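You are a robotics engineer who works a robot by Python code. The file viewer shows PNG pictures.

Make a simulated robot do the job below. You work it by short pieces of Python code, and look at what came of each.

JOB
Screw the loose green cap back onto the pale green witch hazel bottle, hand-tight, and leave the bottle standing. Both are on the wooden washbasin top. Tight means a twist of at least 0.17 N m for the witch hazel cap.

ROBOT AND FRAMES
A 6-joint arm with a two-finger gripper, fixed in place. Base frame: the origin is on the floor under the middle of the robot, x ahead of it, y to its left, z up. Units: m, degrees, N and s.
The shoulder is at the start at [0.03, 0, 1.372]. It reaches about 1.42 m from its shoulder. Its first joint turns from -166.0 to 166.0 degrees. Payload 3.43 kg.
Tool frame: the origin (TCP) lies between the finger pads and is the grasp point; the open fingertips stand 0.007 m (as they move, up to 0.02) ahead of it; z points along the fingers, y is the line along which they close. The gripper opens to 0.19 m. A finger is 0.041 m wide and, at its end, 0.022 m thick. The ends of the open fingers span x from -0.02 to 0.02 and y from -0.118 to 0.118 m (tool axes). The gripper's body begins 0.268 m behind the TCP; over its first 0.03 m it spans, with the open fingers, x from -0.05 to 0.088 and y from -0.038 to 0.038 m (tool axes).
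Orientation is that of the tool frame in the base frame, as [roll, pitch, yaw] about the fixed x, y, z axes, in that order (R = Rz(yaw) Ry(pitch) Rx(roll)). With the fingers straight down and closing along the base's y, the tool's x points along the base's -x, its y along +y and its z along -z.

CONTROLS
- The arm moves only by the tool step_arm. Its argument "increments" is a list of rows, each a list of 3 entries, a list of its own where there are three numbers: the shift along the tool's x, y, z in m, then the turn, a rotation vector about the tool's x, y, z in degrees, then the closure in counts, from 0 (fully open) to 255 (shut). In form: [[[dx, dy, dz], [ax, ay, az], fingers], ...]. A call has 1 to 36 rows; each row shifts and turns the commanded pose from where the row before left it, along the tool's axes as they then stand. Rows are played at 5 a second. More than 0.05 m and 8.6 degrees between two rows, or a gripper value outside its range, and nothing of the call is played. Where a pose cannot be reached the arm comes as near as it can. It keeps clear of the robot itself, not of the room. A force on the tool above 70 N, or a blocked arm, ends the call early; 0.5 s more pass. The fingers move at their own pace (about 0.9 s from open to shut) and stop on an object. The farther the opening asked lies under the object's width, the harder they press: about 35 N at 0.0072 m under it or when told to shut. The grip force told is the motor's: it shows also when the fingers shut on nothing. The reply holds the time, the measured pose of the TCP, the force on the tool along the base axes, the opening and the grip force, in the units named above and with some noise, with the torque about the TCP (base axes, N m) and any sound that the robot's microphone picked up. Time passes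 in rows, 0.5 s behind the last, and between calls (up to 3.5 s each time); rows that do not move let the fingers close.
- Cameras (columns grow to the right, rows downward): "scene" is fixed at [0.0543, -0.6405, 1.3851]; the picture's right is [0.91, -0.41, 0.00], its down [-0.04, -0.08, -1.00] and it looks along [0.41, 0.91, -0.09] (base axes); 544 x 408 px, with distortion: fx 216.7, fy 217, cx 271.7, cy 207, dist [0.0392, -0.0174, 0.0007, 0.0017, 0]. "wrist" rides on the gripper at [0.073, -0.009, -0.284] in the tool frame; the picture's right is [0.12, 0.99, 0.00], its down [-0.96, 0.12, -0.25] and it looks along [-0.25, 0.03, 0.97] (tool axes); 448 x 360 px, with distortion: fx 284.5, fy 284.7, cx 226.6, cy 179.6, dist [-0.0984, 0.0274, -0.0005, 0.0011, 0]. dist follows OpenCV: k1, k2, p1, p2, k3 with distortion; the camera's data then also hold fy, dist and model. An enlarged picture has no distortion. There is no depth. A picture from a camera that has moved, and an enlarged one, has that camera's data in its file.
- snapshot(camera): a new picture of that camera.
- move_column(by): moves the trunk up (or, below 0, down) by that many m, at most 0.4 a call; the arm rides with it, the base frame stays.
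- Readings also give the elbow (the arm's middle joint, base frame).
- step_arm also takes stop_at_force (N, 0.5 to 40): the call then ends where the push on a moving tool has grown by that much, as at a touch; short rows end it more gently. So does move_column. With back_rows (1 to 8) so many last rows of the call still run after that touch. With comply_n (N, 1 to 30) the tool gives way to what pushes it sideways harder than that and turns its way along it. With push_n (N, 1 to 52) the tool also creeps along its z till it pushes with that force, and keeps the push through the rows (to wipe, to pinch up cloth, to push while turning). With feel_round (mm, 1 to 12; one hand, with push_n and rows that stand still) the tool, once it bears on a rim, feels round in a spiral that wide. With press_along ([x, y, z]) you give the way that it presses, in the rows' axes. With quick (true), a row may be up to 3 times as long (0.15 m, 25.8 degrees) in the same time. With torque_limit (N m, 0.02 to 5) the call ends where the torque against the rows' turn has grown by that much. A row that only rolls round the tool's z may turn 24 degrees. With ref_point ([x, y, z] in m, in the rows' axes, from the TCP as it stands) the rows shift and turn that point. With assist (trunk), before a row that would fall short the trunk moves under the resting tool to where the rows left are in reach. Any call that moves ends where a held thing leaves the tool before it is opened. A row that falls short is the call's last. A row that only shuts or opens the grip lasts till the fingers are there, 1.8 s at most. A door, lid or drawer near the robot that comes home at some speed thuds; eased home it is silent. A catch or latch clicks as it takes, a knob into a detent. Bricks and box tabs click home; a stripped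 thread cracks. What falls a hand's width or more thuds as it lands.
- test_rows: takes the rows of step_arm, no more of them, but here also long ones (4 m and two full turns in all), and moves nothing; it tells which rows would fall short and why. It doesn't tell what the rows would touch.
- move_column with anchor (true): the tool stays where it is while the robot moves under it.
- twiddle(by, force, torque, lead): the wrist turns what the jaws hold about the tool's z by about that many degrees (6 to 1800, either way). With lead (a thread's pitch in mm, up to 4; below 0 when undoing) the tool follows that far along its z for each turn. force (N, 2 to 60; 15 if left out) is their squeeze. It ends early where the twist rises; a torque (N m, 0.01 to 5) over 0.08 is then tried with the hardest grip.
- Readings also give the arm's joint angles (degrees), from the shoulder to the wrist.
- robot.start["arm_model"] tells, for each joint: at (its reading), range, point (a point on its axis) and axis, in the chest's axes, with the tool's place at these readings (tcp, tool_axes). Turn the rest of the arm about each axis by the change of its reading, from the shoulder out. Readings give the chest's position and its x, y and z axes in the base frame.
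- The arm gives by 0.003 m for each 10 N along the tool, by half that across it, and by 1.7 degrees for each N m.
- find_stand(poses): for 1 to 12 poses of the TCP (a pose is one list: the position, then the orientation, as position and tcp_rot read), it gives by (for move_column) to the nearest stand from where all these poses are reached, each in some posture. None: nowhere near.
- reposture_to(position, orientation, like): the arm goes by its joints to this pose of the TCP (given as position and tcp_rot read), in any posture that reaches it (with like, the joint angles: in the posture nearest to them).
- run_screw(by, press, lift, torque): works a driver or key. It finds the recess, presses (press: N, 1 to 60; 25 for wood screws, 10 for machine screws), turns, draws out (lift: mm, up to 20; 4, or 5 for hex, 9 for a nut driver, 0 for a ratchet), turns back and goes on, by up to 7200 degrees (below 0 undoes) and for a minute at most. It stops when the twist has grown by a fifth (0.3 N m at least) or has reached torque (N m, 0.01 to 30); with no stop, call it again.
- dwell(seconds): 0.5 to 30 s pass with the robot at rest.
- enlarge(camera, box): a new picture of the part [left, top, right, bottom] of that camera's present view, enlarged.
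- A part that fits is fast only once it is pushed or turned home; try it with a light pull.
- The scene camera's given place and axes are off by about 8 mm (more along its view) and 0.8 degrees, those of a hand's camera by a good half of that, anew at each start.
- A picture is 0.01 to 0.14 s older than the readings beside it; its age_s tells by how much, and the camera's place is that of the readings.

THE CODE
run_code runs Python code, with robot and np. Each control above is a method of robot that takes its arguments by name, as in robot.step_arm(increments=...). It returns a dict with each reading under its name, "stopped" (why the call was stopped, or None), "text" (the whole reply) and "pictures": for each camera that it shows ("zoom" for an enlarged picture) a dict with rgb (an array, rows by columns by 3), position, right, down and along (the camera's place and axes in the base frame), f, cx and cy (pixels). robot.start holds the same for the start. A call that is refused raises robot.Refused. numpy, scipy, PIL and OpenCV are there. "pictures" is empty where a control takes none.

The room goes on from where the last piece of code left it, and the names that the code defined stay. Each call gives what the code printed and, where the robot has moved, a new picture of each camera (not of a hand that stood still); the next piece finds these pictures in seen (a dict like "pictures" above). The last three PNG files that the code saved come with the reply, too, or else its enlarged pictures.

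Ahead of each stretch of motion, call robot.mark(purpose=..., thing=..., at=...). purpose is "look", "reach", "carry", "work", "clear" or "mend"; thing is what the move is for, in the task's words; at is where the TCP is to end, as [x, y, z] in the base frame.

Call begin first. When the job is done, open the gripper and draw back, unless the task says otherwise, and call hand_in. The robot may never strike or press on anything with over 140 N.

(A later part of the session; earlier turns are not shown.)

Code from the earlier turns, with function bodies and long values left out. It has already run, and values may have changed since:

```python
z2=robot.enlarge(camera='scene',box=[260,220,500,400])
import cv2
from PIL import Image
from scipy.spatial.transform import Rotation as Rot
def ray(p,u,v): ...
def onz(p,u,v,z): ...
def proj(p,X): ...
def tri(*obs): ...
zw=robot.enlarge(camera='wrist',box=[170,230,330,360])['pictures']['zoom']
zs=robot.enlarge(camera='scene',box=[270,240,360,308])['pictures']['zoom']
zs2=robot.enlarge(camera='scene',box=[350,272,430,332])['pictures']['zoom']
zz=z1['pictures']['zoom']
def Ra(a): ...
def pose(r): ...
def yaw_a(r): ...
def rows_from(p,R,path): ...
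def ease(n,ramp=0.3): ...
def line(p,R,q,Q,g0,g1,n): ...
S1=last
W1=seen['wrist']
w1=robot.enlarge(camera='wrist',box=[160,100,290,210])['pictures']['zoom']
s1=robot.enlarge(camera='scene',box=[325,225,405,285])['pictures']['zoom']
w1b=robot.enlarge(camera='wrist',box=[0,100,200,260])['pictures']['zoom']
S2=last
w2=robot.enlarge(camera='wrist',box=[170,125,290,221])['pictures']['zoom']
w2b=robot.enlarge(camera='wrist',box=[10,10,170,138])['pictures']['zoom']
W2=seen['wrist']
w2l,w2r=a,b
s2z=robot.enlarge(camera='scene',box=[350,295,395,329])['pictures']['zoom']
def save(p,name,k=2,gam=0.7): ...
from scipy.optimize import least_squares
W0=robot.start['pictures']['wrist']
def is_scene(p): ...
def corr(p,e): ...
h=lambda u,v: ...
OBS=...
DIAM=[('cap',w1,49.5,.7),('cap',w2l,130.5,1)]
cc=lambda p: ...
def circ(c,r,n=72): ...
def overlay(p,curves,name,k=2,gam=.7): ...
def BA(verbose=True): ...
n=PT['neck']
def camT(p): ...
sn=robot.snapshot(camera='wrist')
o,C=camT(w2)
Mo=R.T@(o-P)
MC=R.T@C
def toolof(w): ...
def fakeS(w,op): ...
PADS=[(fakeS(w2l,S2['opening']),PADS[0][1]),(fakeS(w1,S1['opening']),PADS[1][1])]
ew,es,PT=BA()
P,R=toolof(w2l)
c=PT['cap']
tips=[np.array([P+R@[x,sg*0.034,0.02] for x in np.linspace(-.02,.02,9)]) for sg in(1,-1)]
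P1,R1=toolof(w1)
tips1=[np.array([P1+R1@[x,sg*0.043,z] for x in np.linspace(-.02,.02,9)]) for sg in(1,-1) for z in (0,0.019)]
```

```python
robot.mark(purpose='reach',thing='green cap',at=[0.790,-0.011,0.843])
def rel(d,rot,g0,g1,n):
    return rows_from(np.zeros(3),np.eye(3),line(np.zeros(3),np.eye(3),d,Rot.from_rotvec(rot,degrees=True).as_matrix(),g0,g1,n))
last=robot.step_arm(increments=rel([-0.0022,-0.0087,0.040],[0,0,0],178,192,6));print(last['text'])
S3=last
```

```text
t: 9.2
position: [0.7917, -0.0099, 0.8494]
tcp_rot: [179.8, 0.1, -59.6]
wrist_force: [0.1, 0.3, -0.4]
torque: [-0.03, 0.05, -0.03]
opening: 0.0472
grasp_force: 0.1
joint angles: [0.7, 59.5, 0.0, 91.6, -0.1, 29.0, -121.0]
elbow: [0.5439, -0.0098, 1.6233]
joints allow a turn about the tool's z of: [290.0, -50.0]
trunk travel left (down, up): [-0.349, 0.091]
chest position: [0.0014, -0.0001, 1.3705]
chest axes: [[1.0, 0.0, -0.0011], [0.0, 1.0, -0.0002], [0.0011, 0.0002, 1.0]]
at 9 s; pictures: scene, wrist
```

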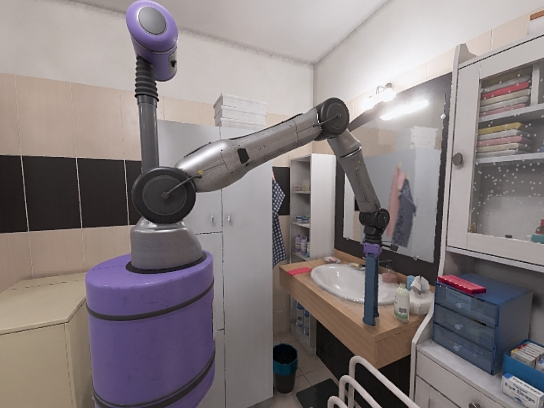

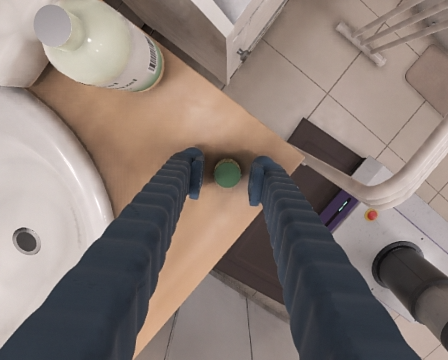

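```python
W3=seen['wrist']
w3=robot.enlarge(camera='wrist',box=[185,145,265,209])['pictures']['zoom']
s3=robot.enlarge(camera='scene',box=[350,295,395,329])['pictures']['zoom']
w3b=robot.enlarge(camera='wrist',box=[0,0,170,136])['pictures']['zoom']
P,R=toolof(w3);print(P,S3['position'])
tips=[np.array([P+R@[x,sg*0.03,0.02] for x in np.linspace(-.02,.02,9)]) for sg in(1,-1)]
overlay(w3,[circ(c,.014),[P+R[:,2]*(P[2]-c[2])]],'a.png');overlay(s3,[circ(c,.014),circ(c-[0,0,.018],.014)]+tips,'b.png');overlay(w3b,[circ(PT['neck'],.011)],'c.png')
```

```text
[ 0.7929 -0.0113  0.8494] [0.7917, -0.0099, 0.8494]
at 9 s; pictures: a.png, b.png, c.png
```

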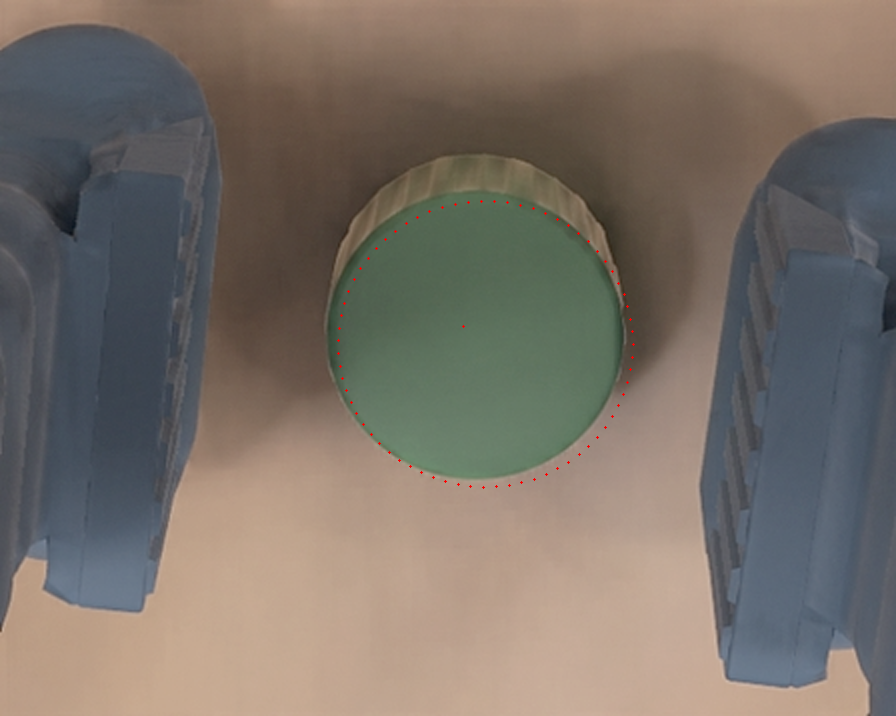

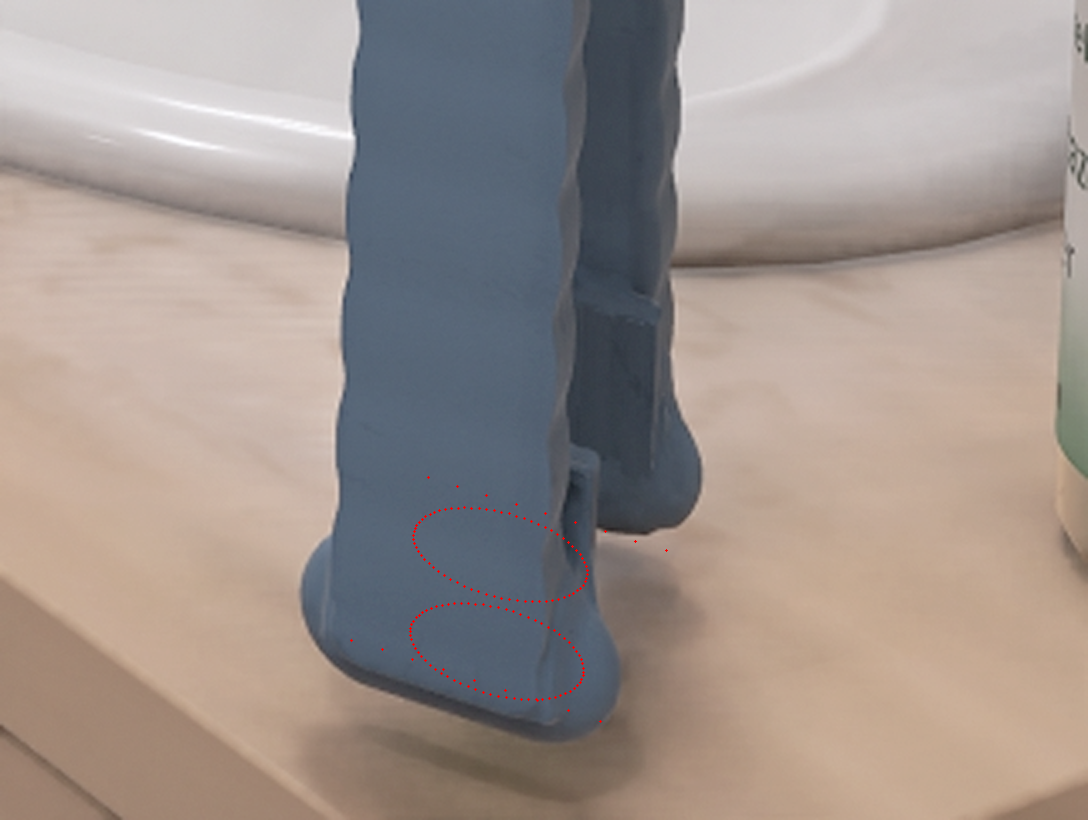

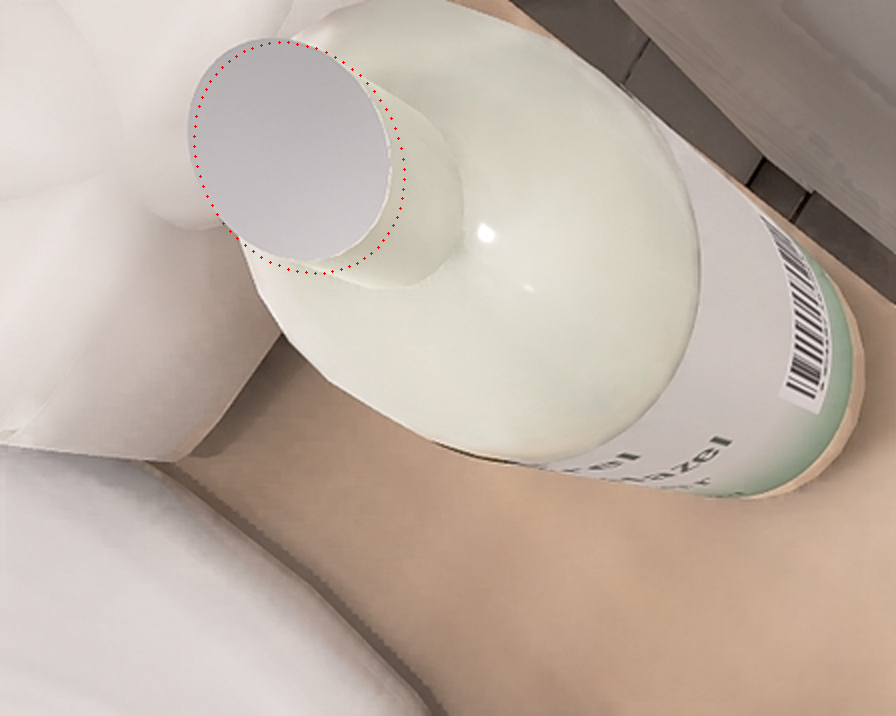

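```python
rows=rel([-0.0005,0.001,0.007],[0,0,0],192,200,2)+[[[0,0,0],[0,0,0],215],[[0,0,0],[0,0,0],255]]
last=robot.step_arm(increments=rows);print(last['text'])
S4=last
w4=robot.enlarge(camera='wrist',box=[185,145,265,209])['pictures']['zoom']
s4=robot.enlarge(camera='scene',box=[350,298,395,332])['pictures']['zoom']
P,R=toolof(w4)
overlay(w4,[circ(c,.014),[P+R[:,2]*(P[2]-c[2])]],'a.png');overlay(s4,[circ(c,.014),circ(c-[0,0,.018],.014)],'b.png')
```

```text
t: 10.7
position: [0.7916, -0.0089, 0.8441]
tcp_rot: [179.7, 0.1, -59.6]
wrist_force: [-0.2, 0.7, -1.0]
mean force: [-0.3, 0.02, -0.08]
torque: [-0.03, 0.05, 0.01]
opening: 0.0269
grasp_force: 34.8
joint angles: [0.6, 60.0, 0.0, 91.4, -0.1, 28.8, -120.9]
elbow: [0.5467, -0.0071, 1.6168]
joints allow a turn about the tool's z of: [290.0, -50.0]
trunk travel left (down, up): [-0.349, 0.091]
chest position: [0.0014, -0.0003, 1.3705]
chest axes: [[1.0, 0.0, -0.0011], [0.0, 1.0, 0.0], [0.0011, 0.0, 1.0]]
at 11 s; pictures: scene, wrist, a.png, b.png
```

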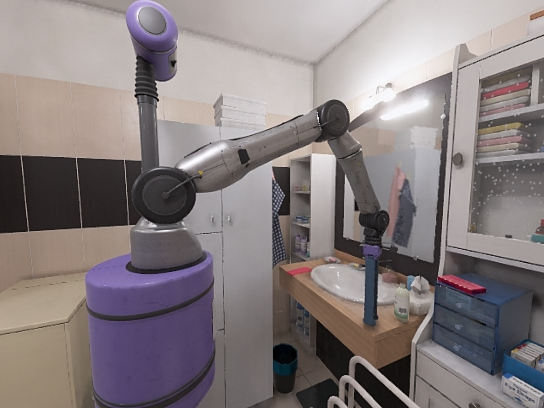

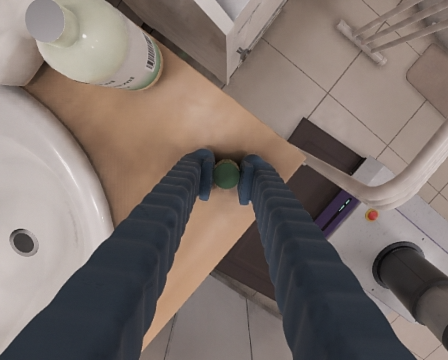

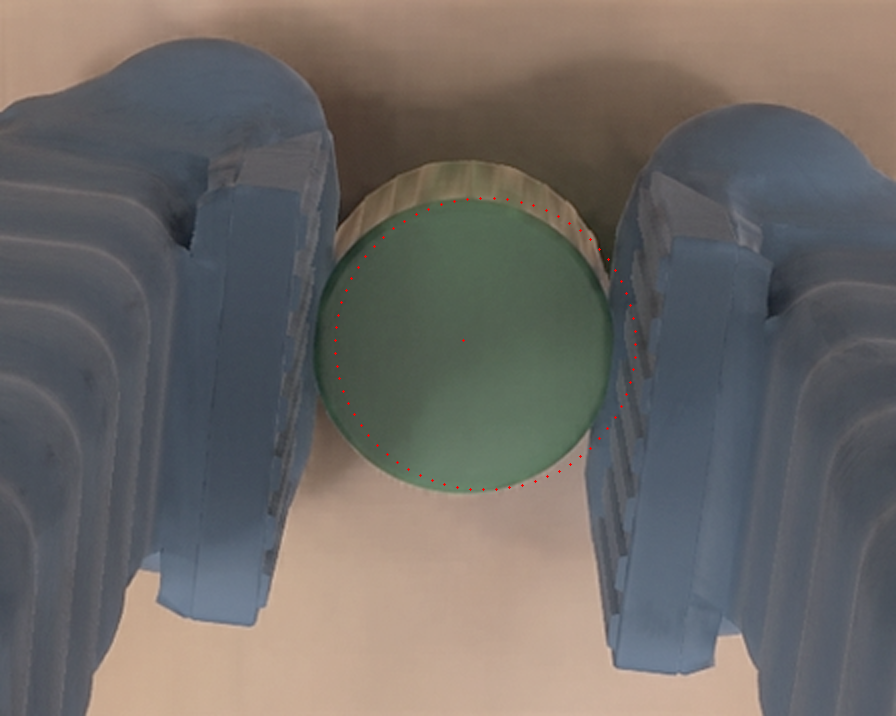

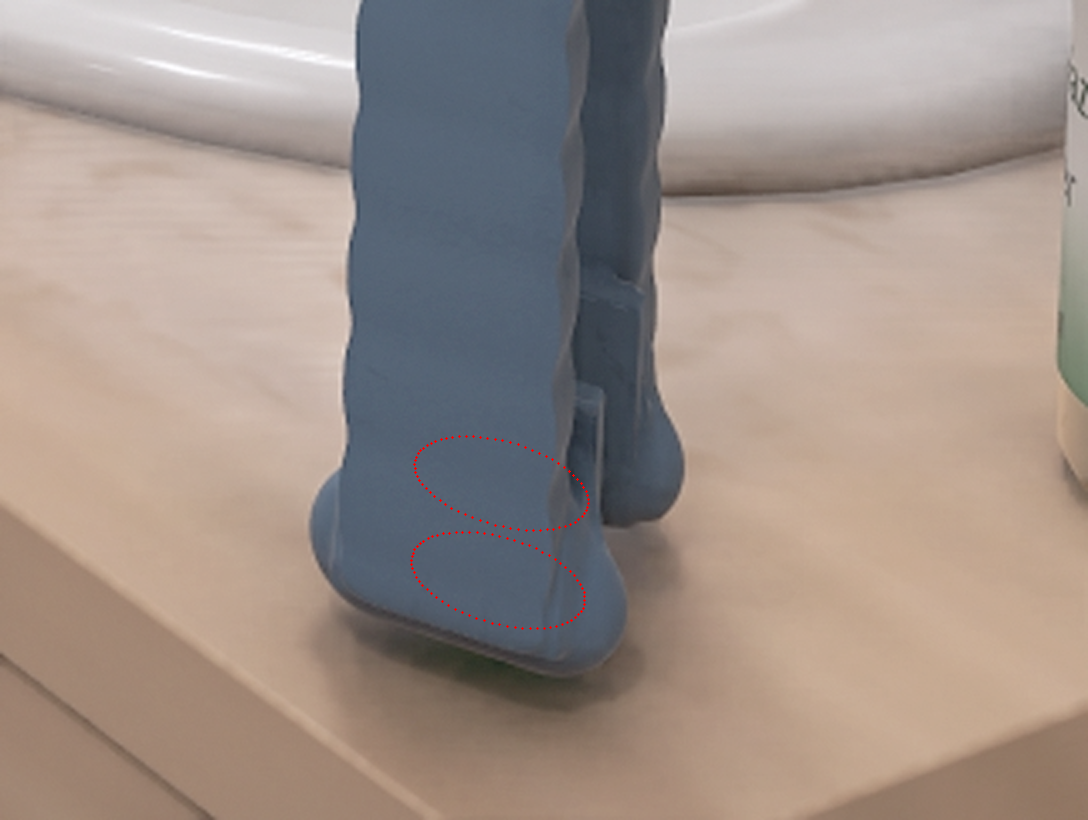

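```python
SC=seen['scene'];zz2=z2['pictures']['zoom']
X,e=tri((cc(w1b),315,62),(cc(zz2),343,275),(cc(W2),219,46));print(X,e)
def ony(p,u,v,y):
    o,d=ray(cc(p),u,v);return o+d*(y-o[1])/d[1]
for uv in [(414,2),(409,70),(404,130),(389,190)]: print(ony(zz2,*uv,X[1]))
print(ony(SC,455,50,X[1]))
print('knob',ony(SC,457,158,X[1]-.05))
OBS['cap'].append((w3,*h(476,335),5));OBS['neck'].append((w3b,*h(290,150),4))
ew,es,PT=BA()
robot.enlarge(camera='scene',box=[330,130,510,265]);
```

```text
[ 0.8803 -0.127   0.7859] [0.00117398446745624, 0.0005704855267001097, 0.0006244731615368932]
[ 1.0368 -0.127   1.253 ]
[ 1.0345 -0.127   1.1297]
[ 1.0307 -0.127   1.0189]
[ 0.9965 -0.127   0.913 ]
[ 1.0423 -0.127   1.9001]
knob [ 1.0046 -0.177   1.4927]
cost 18.219293938751697 80 ew [0.     0.0007 0.0017] [-0.3532 -0.257  -0.3232] es [-0.0008 -0.0051 -0.0119] [-0.1935 -0.1588  0.2916] pad,diam [ 0.0187  0.0023 -0.0267  0.0279]
cap [ 0.7902 -0.011   0.8383] [0.0003 0.0004 0.0038]
neck [ 0.9334 -0.0455  0.9736] [0.002  0.0006 0.0042]
corner [ 0.731  -0.0758  0.8183] [0.0008 0.0008 0.004 ]
drain [0.9785 0.3268 0.6984] [0.0015 0.0021 0.0044]
light [ 0.2246 -0.0824  0.2398] [0.0046 0.0031 0.0096]
c1 [0.7204 0.5438 0.8307] [0.004  0.0032 0.0065]
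c2 [0.7163 0.61   0.8255] [0.0044 0.0039 0.0071]
c3 [0.8909 0.6305 0.824 ] [0.0059 0.0044 0.0075]
[ 0.   0.2  0.6 -1.  -0.7 -0.9 -0.1 -0.8 -1.2 -0.3 -0.3  0.5  0.   0.8
 -0.1  0.   0.1 -0.6  0.8  1.   0.2  1.2  0.6 -0.3  0.1 -0.4  0.8  0.9
 -0.3  0.1 -1.  -0.1  0.1 -0.3  0.5 -0.3 -0.2 -0.3 -0.6 -0.2 -0.2  0.3
  1.1 -0.1 -0.4 -0.8 -0.   0.1 -0.2  0.1 -0.2  0.4 -0.7  0.4 -0.   0.1
 -0.1  0.1  0.6  0.3 -1.  -0.7  0.6  0.6 -0.5 -0.7  0.6 -1.9 -0.5  2.3
 -1.3  0.3  0.9 -0.2 -1.2 -0.5  0.9  0.2  1.1 -0.6]
at 11 s; pictures: 033_zoom.png
```

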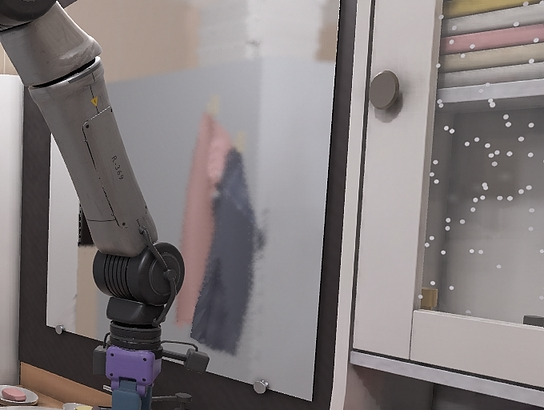

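```python
def bez(P,R,Q,g0,g1,n):
    P=np.array(P,float);t=np.linspace(0,1,400)[:,None]
    B=(1-t)**3*P[0]+3*(1-t)**2*t*P[1]+3*(1-t)*t**2*P[2]+t**3*P[3]
    L=np.r_[0,np.cumsum(np.linalg.norm(np.diff(B,axis=0),axis=1))];L/=L[-1]
    w=Rot.from_matrix(R.T@Q).as_rotvec()
    return [(np.array([np.interp(s,L,B[:,k]) for k in range(3)]),R@Rot.from_rotvec(w*s).as_matrix(),g0+(g1-g0)*s) for s in ease(n)]
p,R=pose(last)
path=bez([p,p+[0,0,0.14],[0.82,-0.016,1.05],[0.905,-0.038,1.022]],R,Ra(-164),255,255,13)
rows=rows_from(p,R,path)
print(np.array([q for q,_,_ in path]))
print(robot.test_rows(increments=rows)['text'])
robot.mark(purpose='carry',thing='green cap',at=[0.933,-0.045,0.99])
last=robot.step_arm(increments=rows);print(last['text'])
S5=last
```

```text
[[ 0.7916 -0.0089  0.8478]
 [ 0.7917 -0.0089  0.8587]
 [ 0.7922 -0.009   0.877 ]
 [ 0.7937 -0.0094  0.9026]
 [ 0.7968 -0.0102  0.931 ]
 [ 0.8022 -0.0116  0.959 ]
 [ 0.8112 -0.0139  0.9859]
 [ 0.8263 -0.0177  1.0097]
 [ 0.8493 -0.0236  1.025 ]
 [ 0.8738 -0.0299  1.0282]
 [ 0.8913 -0.0345  1.0258]
 [ 0.9016 -0.0371  1.0231]
 [ 0.905  -0.038   1.022 ]]
every row is in reach
t: 13.8
position: [0.9039, -0.0416, 1.0206]
tcp_rot: [179.9, 0.2, -16.0]
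wrist_force: [0.6, 0.8, -0.3]
torque: [0.0, 0.01, 0.01]
opening: 0.0269
grasp_force: 34.9
joint angles: [2.6, 56.2, 0.0, 69.1, -0.1, 54.9, -166.6]
elbow: [0.5286, -0.0246, 1.6474]
joints allow a turn about the tool's z of: [340.0, 0.0]
trunk travel left (down, up): [-0.349, 0.091]
chest position: [0.0015, 0.0004, 1.3709]
chest axes: [[1.0, 0.0, -0.0013], [0.0, 1.0, 0.0001], [0.0013, -0.0001, 1.0]]
at 14 s; pictures: scene, wrist
```

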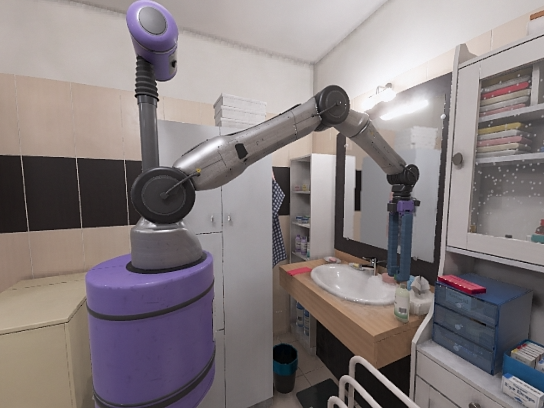

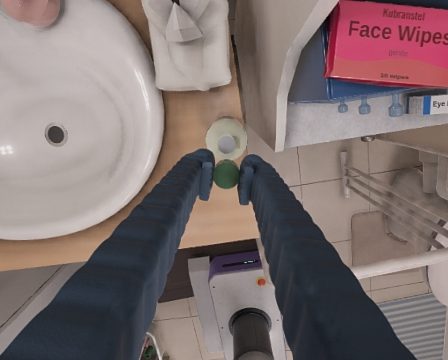

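```python
W5=seen['wrist']
w5=robot.enlarge(camera='wrist',box=[180,120,280,200])['pictures']['zoom']
s5=robot.enlarge(camera='scene',box=[370,260,430,305])['pictures']['zoom']
P,R=toolof(w5);print(P)
n=PT['neck'];ct=P+R[:,2]*0.006
cur=[circ(n,.0105),circ(ct,.014),circ(ct-[0,0,.0185],.014)]
overlay(w5,cur,'a.png');overlay(s5,cur,'b.png')
```

```text
[ 0.9057 -0.0391  1.0214]
at 14 s; pictures: a.png, b.png
```

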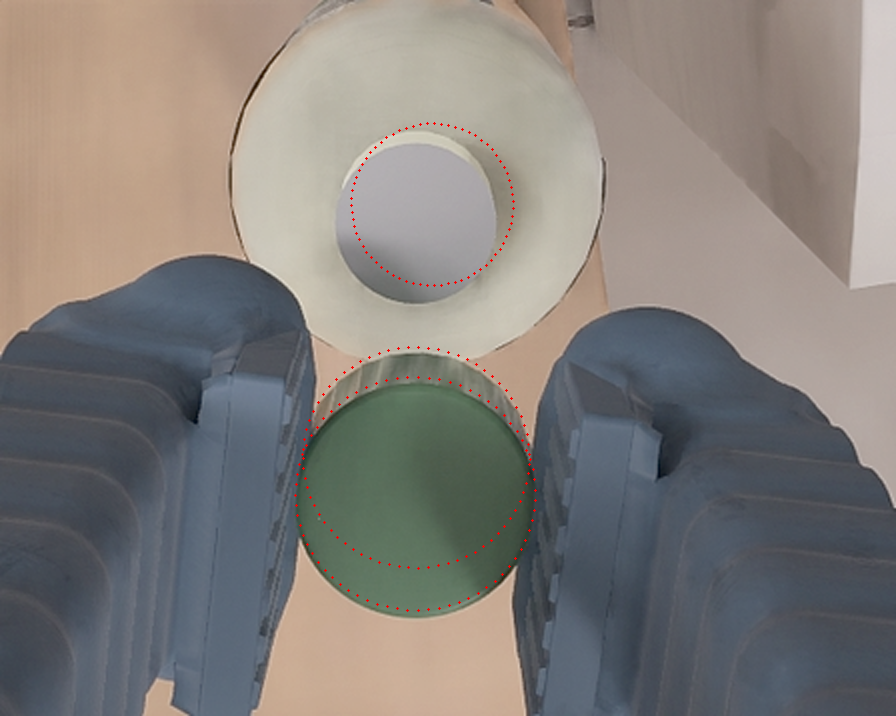

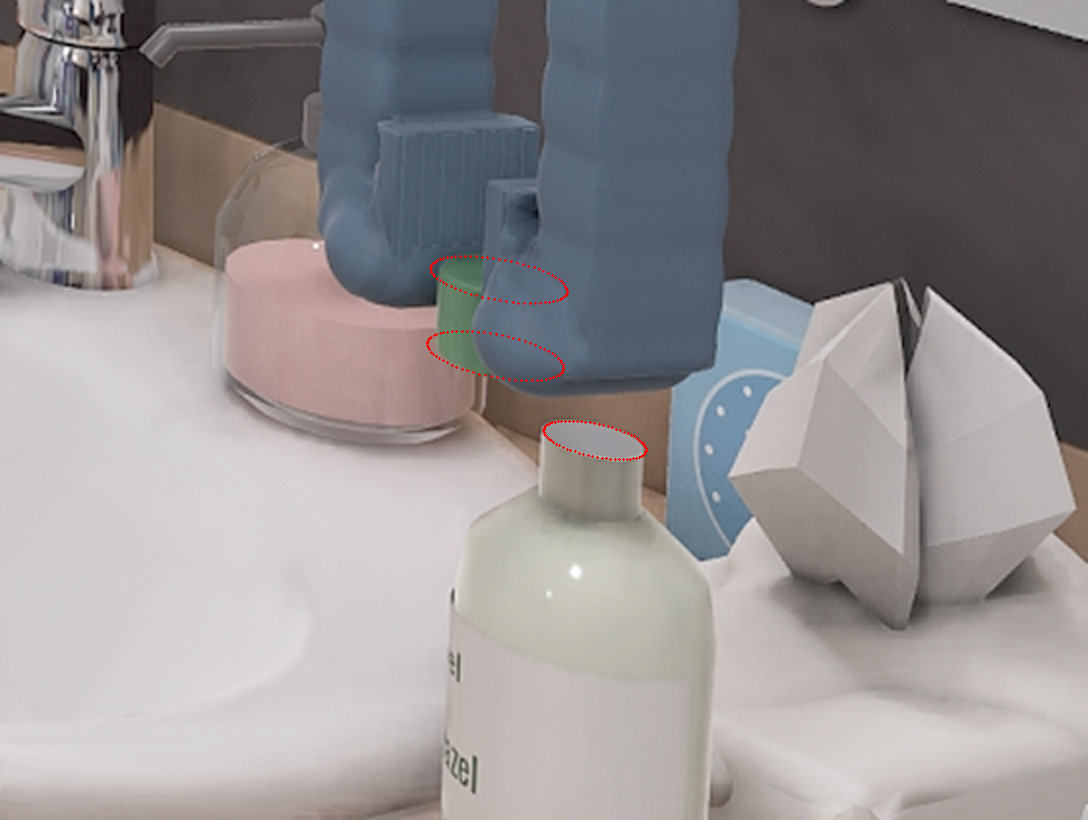

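```python
OBS['neck'].append((w5,*h(416,223),3));OBS['drain'].append((W5,56,134,1));OBS['light'].append((W5,261.5,282,1))
Mo_old=Mo.copy()
ew,es,PT=BA()
P,R=toolof(w5)
for zn in (0.971,0.974,0.977):
  for dz in (0.004,0.006):
    nk=onz(cc(w5),*h(416,223),zn);cp=onz(cc(w5),*h(416,500),P[2]-dz)
    print(zn,dz,nk,cp,R.T@(nk-cp), proj(cc(s5),[nk,cp])*2+.5)
nk=tri((cc(w5),*h(416,223)),(cc(s5),*h(593,440)));print(nk)
nk=nk[0]
cp=onz(cc(w5),*h(416,500),P[2]-.0055)
cur=[circ(nk,.0105),circ(nk-[0,0,.015],.0105),circ(nk-[0,0,.035],.0268),circ(nk-[0,0,.052],.028),circ(cp,.014),circ(cp-[0,0,.0185],.014)]
overlay(w5,cur,'a.png');overlay(s5,cur,'b.png')
```

```text
cost 22.54148106836168 86 ew [-0.0003  0.0019  0.002 ] [-0.2167 -0.1864 -0.4168] es [ 0.001  -0.0056 -0.0091] [-0.3193 -0.3384  0.0099] pad,diam [ 0.0185  0.0019 -0.029   0.0277]
cap [ 0.79   -0.011   0.8404] [0.0003 0.0004 0.0033]
neck [ 0.9315 -0.0446  0.9762] [0.0008 0.0005 0.0031]
corner [ 0.7312 -0.0756  0.8204] [0.0007 0.0007 0.0036]
drain [0.9774 0.3279 0.6971] [0.0014 0.0018 0.0042]
light [ 0.2228 -0.0842  0.2377] [0.0046 0.0028 0.0092]
c1 [0.7204 0.545  0.8289] [0.004  0.0032 0.0065]
c2 [0.7163 0.6114 0.8233] [0.0044 0.0038 0.0071]
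c3 [0.8901 0.6318 0.8226] [0.0058 0.0043 0.0073]
[-0.1  0.6  0.7 -0.6 -0.5 -1.2  0.2 -0.9 -0.9 -0.5 -0.6  0.  -0.4  1.
 -0.1  0.2  0.2 -0.4  1.   1.   0.5  1.2  0.2 -0.3 -0.2  0.2  0.5  0.9
  1.9 -0.7 -0.5  0.3 -1.1  0.   0.2 -0.2  0.7 -0.1 -0.4 -0.4 -0.5  0.2
  0.3 -0.7 -0.6  0.   0.9  0.  -0.3 -0.5 -0.3 -0.3 -0.1  0.1 -0.2  0.1
 -0.2  0.4 -0.7  0.4 -0.   0.1 -0.1  0.1  0.5  0.  -1.3 -0.7  0.7  0.5
 -0.6 -0.7  1.  -2.3 -0.1  2.2 -1.6 -0.   0.9 -0.2 -1.3 -0.6  0.9  0.3
  1.  -0.6]
0.971 0.004 [ 0.9305 -0.0429  0.971 ] [ 0.905  -0.0391  1.0174] [ 0.0258 -0.0034  0.0463] [[582.5985 458.5937]
 [504.215  280.9816]]
0.971 0.006 [ 0.9305 -0.0429  0.971 ] [ 0.9045 -0.039   1.0154] [ 0.0263 -0.0034  0.0443] [[582.5985 458.5937]
 [502.0147 289.4577]]
0.974 0.004 [ 0.9309 -0.043   0.974 ] [ 0.905  -0.0391  1.0174] [ 0.0262 -0.0034  0.0433] [[584.7084 446.2099]
 [504.215  280.9816]]
0.974 0.006 [ 0.9309 -0.043   0.974 ] [ 0.9045 -0.039   1.0154] [ 0.0267 -0.0035  0.0413] [[584.7084 446.2099]
 [502.0147 289.4577]]
0.977 0.004 [ 0.9313 -0.0431  0.977 ] [ 0.905  -0.0391  1.0174] [ 0.0266 -0.0034  0.0403] [[586.8191 433.8214]
 [504.215  280.9816]]
0.977 0.006 [ 0.9313 -0.0431  0.977 ] [ 0.9045 -0.039   1.0154] [ 0.027  -0.0035  0.0383] [[586.8191 433.8214]
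 [502.0147 289.4577]]
(array([ 0.9316, -0.0436,  0.9759]), [0.0007102432854896239, 0.0007102432854895823])
at 14 s; pictures: a.png, b.png
```

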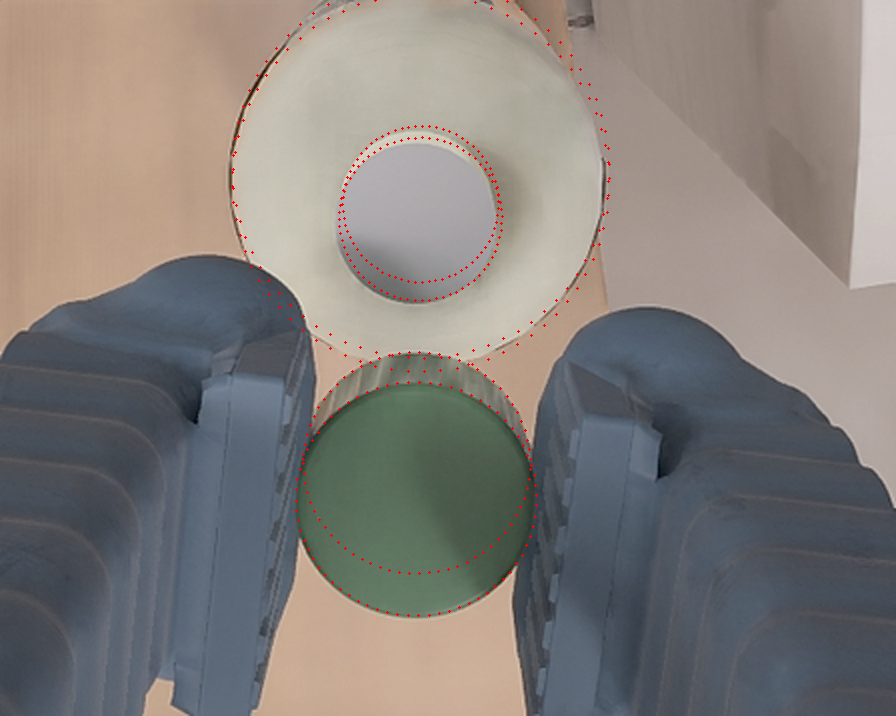

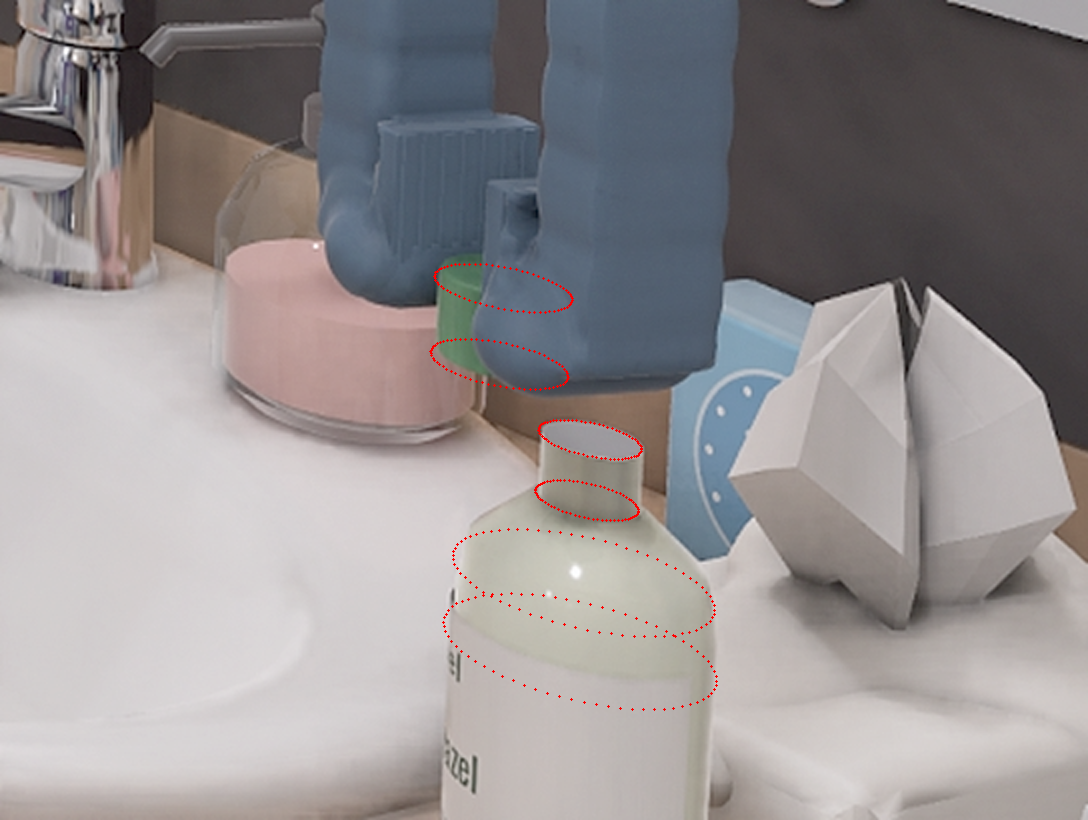

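```python
d=np.array([0.0263,-0.0034,0.0195])
rows=rows_from(np.zeros(3),np.eye(3),bez([[0,0,0],d*[.6,.6,.1],d*[1,1,.4],d],np.eye(3),np.eye(3),255,255,5))
last=robot.step_arm(increments=rows);print(last['text'])
S6=last
w6=robot.enlarge(camera='wrist',box=[180,120,280,200])['pictures']['zoom']
s6=robot.enlarge(camera='scene',box=[370,260,430,305])['pictures']['zoom']
P5,R5=toolof(w5);cpt=R5.T@(onz(cc(w5),*h(416,500),P5[2]-.0036)-P5);print(cpt)
nk=onz(cc(w5),*h(416,223),.9757)
P,R=toolof(w6);cp=P+R@cpt;print(cp,nk)
cur=[circ(nk,.0105),circ(nk-[0,0,.035],.0268),circ(cp,.014),circ(cp-[0,0,.0185],.014)]
overlay(w6,cur,'a.png');overlay(s6,cur,'b.png')
```

```text
t: 15.1
position: [0.9303, -0.0434, 1.0033]
tcp_rot: [-179.7, -0.4, -16.0]
wrist_force: [0.4, 0.1, 0.3]
torque: [-0.01, -0.02, 0.03]
opening: 0.0269
grasp_force: 35.2
joint angles: [2.9, 59.5, 0.0, 64.3, 0.2, 55.7, -167.0]
elbow: [0.5416, -0.0268, 1.6229]
joints allow a turn about the tool's z of: [340.0, 0.0]
trunk travel left (down, up): [-0.349, 0.091]
chest position: [0.0011, 0.0004, 1.3709]
chest axes: [[1.0, 0.0, -0.001], [0.0, 1.0, 0.0], [0.001, 0.0, 1.0]]
[-0.0006  0.0002  0.0036]
[ 0.9307 -0.0422  0.9988] [ 0.9311 -0.043   0.9757]
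at 15 s; pictures: scene, wrist, a.png, b.png
```

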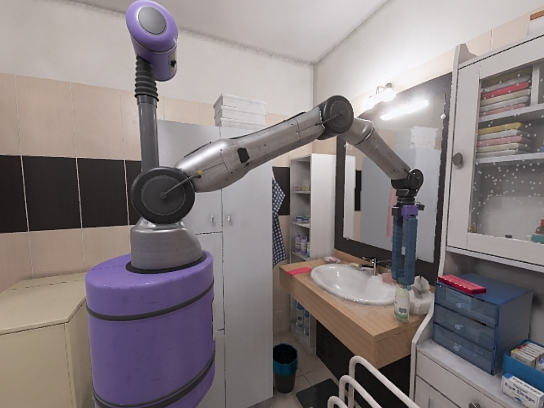

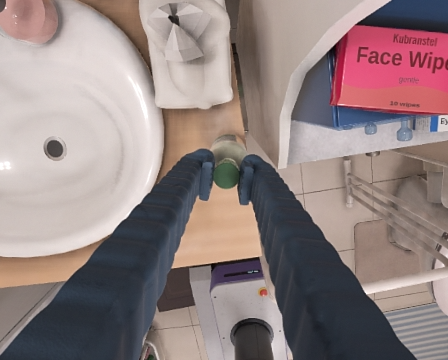

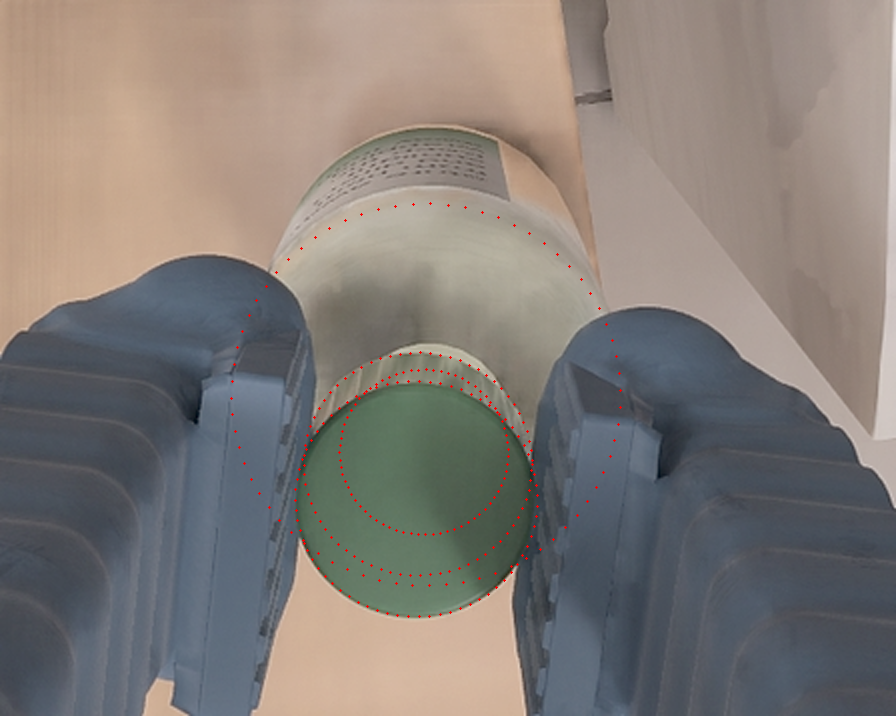

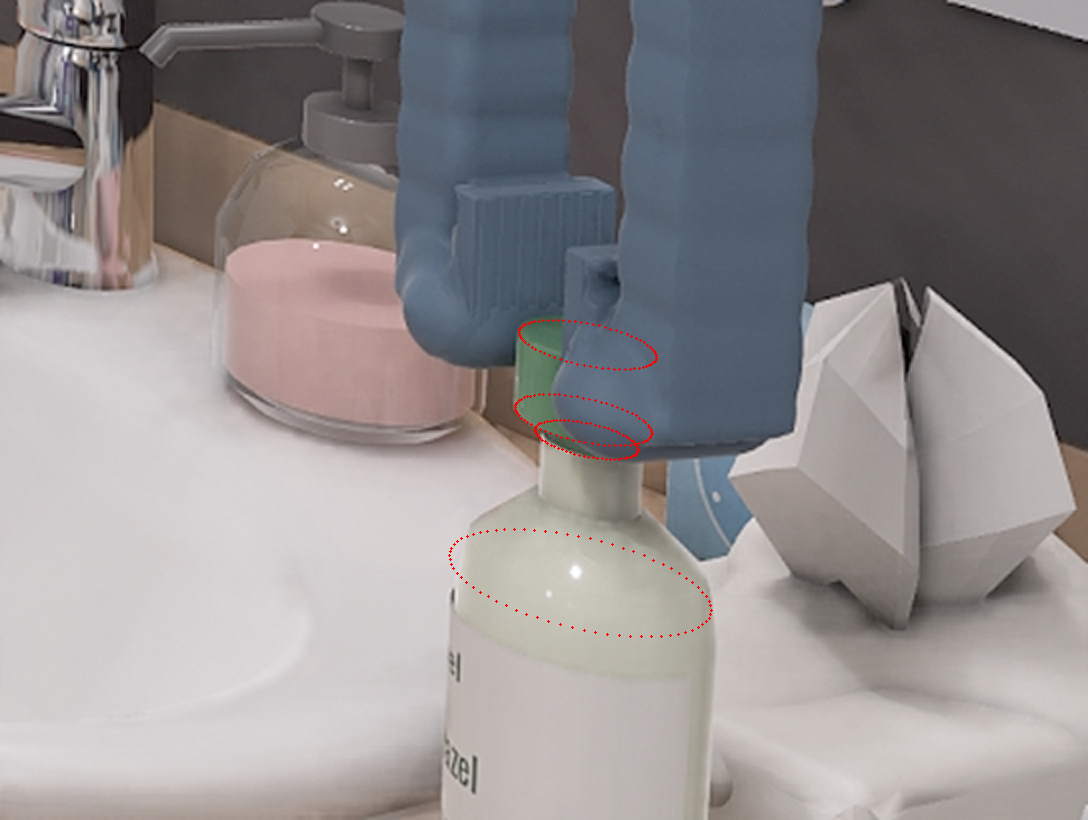

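```python
rows=[[[0.0007,0.001,0.002],[0,0,0],255]]+[[[0,0,0.0018],[0,0,0],255] for _ in range(11)]
last=robot.step_arm(increments=rows,stop_at_force=4);print(last['text'],last['stopped'])
S7=last
def look(tag=''):
    w=robot.enlarge(camera='wrist',box=[180,120,280,200])['pictures']['zoom']
    s=robot.enlarge(camera='scene',box=[362,268,442,328])['pictures']['zoom']
    P,R=toolof(w);cp=P+R@cpt;print('cap top',cp,'neck',nk)
    cur=[circ(nk,.0105),circ(nk-[0,0,.035],.0268)]
    overlay(w,cur,'a.png');overlay(s,[],'b.png')
    return w,s
w7,s7=look()
```

```text
t: 16.5
position: [0.9291, -0.044, 0.9985]
tcp_rot: [-179.7, -0.2, -16.0]
wrist_force: [-0.1, -0.6, 0.9]
torque: [-0.03, -0.02, 0.02]
opening: 0.0269
grasp_force: 34.8
joint angles: [2.9, 59.7, 0.0, 64.4, 0.2, 55.4, -167.0]
elbow: [0.5435, -0.0263, 1.6214]
joints allow a turn about the tool's z of: [340.0, 0.0]
trunk travel left (down, up): [-0.349, 0.091]
chest position: [0.0014, 0.0004, 1.3709]
chest axes: [[1.0, 0.0, -0.0012], [0.0, 1.0, 0.0], [0.0012, 0.0, 1.0]]
stopped in row 5: the force on the tool changed by as much as was asked; the commanded pose now lies on the row's line, as far along as the tool got stopped in row 5: the force on the tool changed by as much as was asked; the commanded pose now lies on the row's line, as far along as the tool got
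cap top [ 0.9302 -0.0423  0.9961] neck [ 0.9311 -0.043   0.9757]
at 16 s; pictures: scene, wrist, a.png, b.png
```

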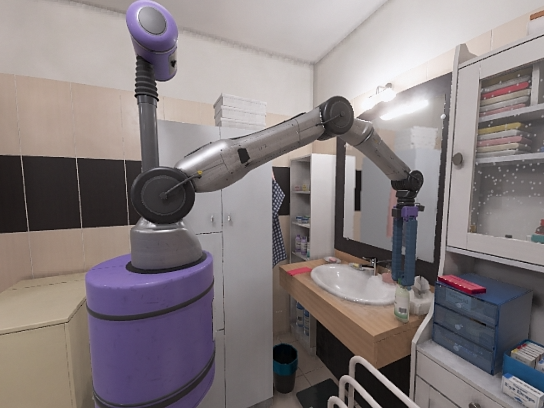

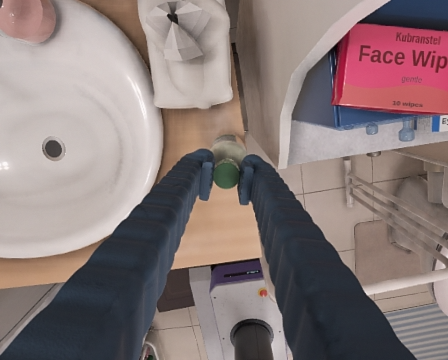

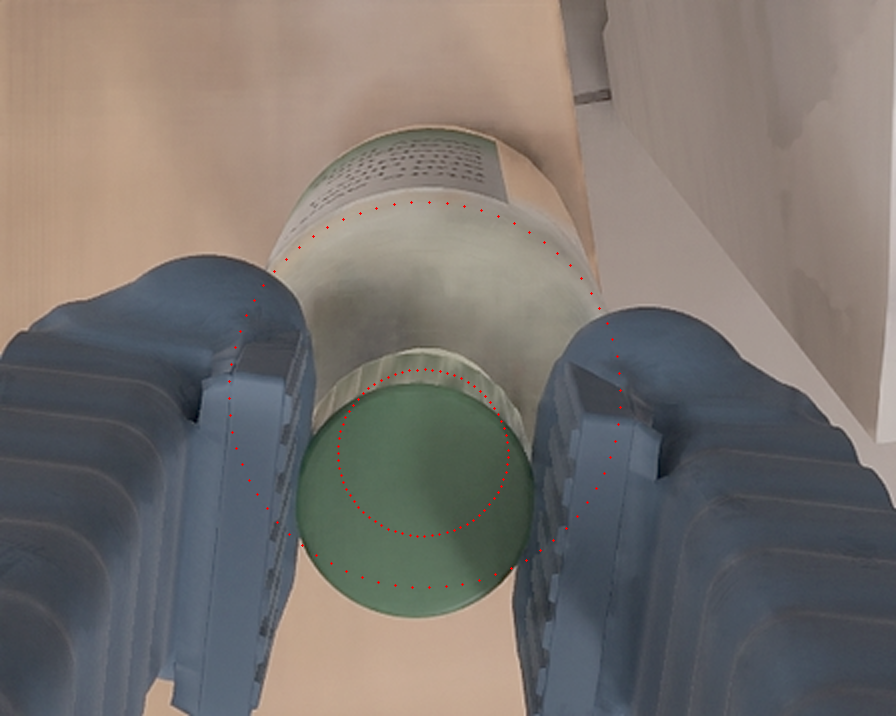

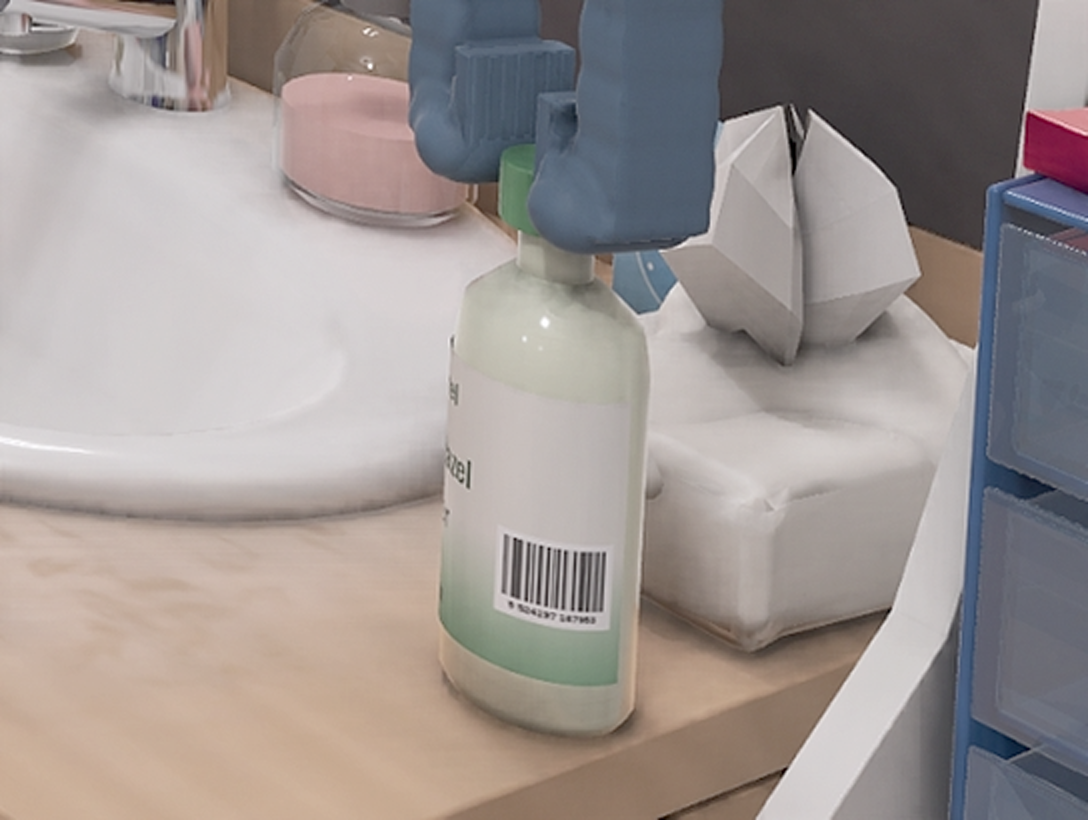

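```python
rows=[[[0.0005,0.0005,-0.0008],[0,0,0],255],[[0.0006,0.0007,0],[0,0,0],255],[[0,0,0.0008],[0,0,0],255]]+[[[0,0,0.0016],[0,0,0],255] for _ in range(10)]
last=robot.step_arm(increments=rows,stop_at_force=4);print(last['text'])
S8=last
w8,s8=look()
```

```text
t: 18.2
position: [0.9293, -0.0443, 0.9988]
tcp_rot: [-179.8, -0.2, -16.0]
wrist_force: [0.3, -0.2, 0.2]
torque: [-0.05, 0.01, 0.0]
opening: 0.0269
grasp_force: 35.0
joint angles: [2.9, 59.8, 0.0, 64.2, 0.2, 55.5, -167.0]
elbow: [0.5467, -0.0277, 1.618]
joints allow a turn about the tool's z of: [340.0, 0.0]
trunk travel left (down, up): [-0.349, 0.091]
chest position: [0.0013, 0.0004, 1.3709]
chest axes: [[1.0, 0.0, -0.0011], [0.0, 1.0, 0.0], [0.0011, 0.0, 1.0]]
stopped in row 6: the force on the tool changed by as much as was asked; the commanded pose now lies on the row's line, as far along as the tool got
cap top [ 0.9303 -0.0427  0.9951] neck [ 0.9311 -0.043   0.9757]
at 18 s; pictures: scene, wrist, a.png, b.png
```

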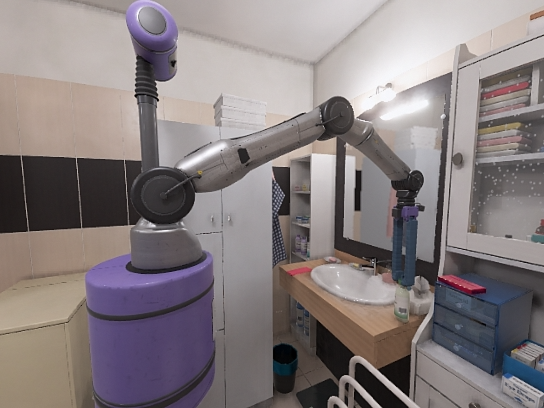

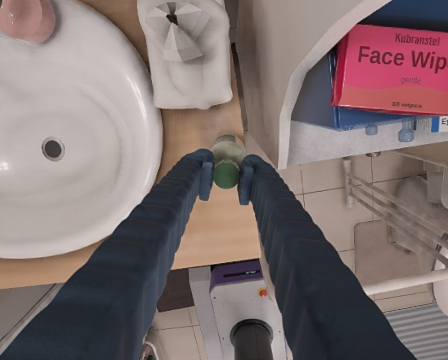

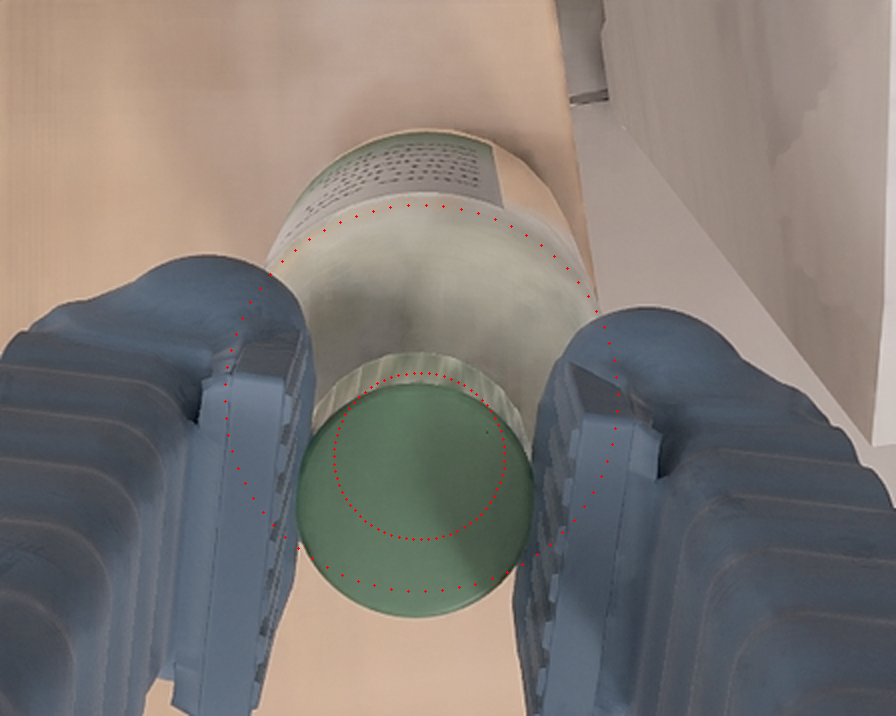

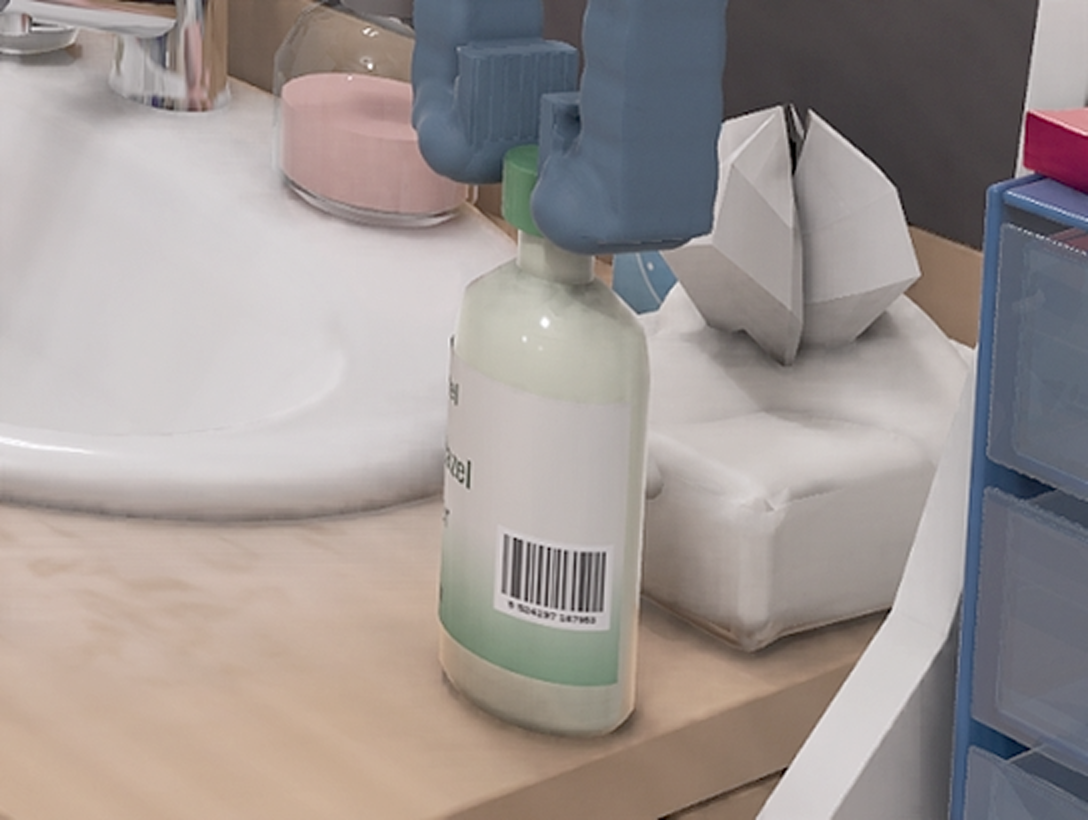

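```python
s8z=robot.enlarge(camera='scene',box=[385,272,421,299])['pictures']['zoom']
w8z=robot.enlarge(camera='wrist',box=[190,132,265,192])['pictures']['zoom']
print(s8z['f'],w8z['f'])
def under(w,zn=.9757):
    P,R=toolof(w);cp=P+R@(cpt+[0,0,.0185]);return np.array([cp[0],cp[1],zn]),cp
for w,name in ((w6,'c.png'),(w8z,'a.png')):
    u,cb=under(w);print(u,cb)
    overlay(w,[circ(u-[0,0,.0143],.0105),circ(u-[0,0,.047],.0275),circ(cb,.014)],name)
overlay(s8z,[circ(nk+[.0008,-.0008,-.0143],.0105,30),circ(nk+[.0008,-.0008,-.047],.0275,40),circ(nk+[.0008,-.0008,0],.014,30)],'b.png')
```

```text
3316.6 1694.2
[ 0.9308 -0.0422  0.9757] [ 0.9308 -0.0422  0.9803]
[ 0.9305 -0.0426  0.9757] [ 0.9305 -0.0426  0.9766]
at 18 s; pictures: c.png, a.png, b.png
```

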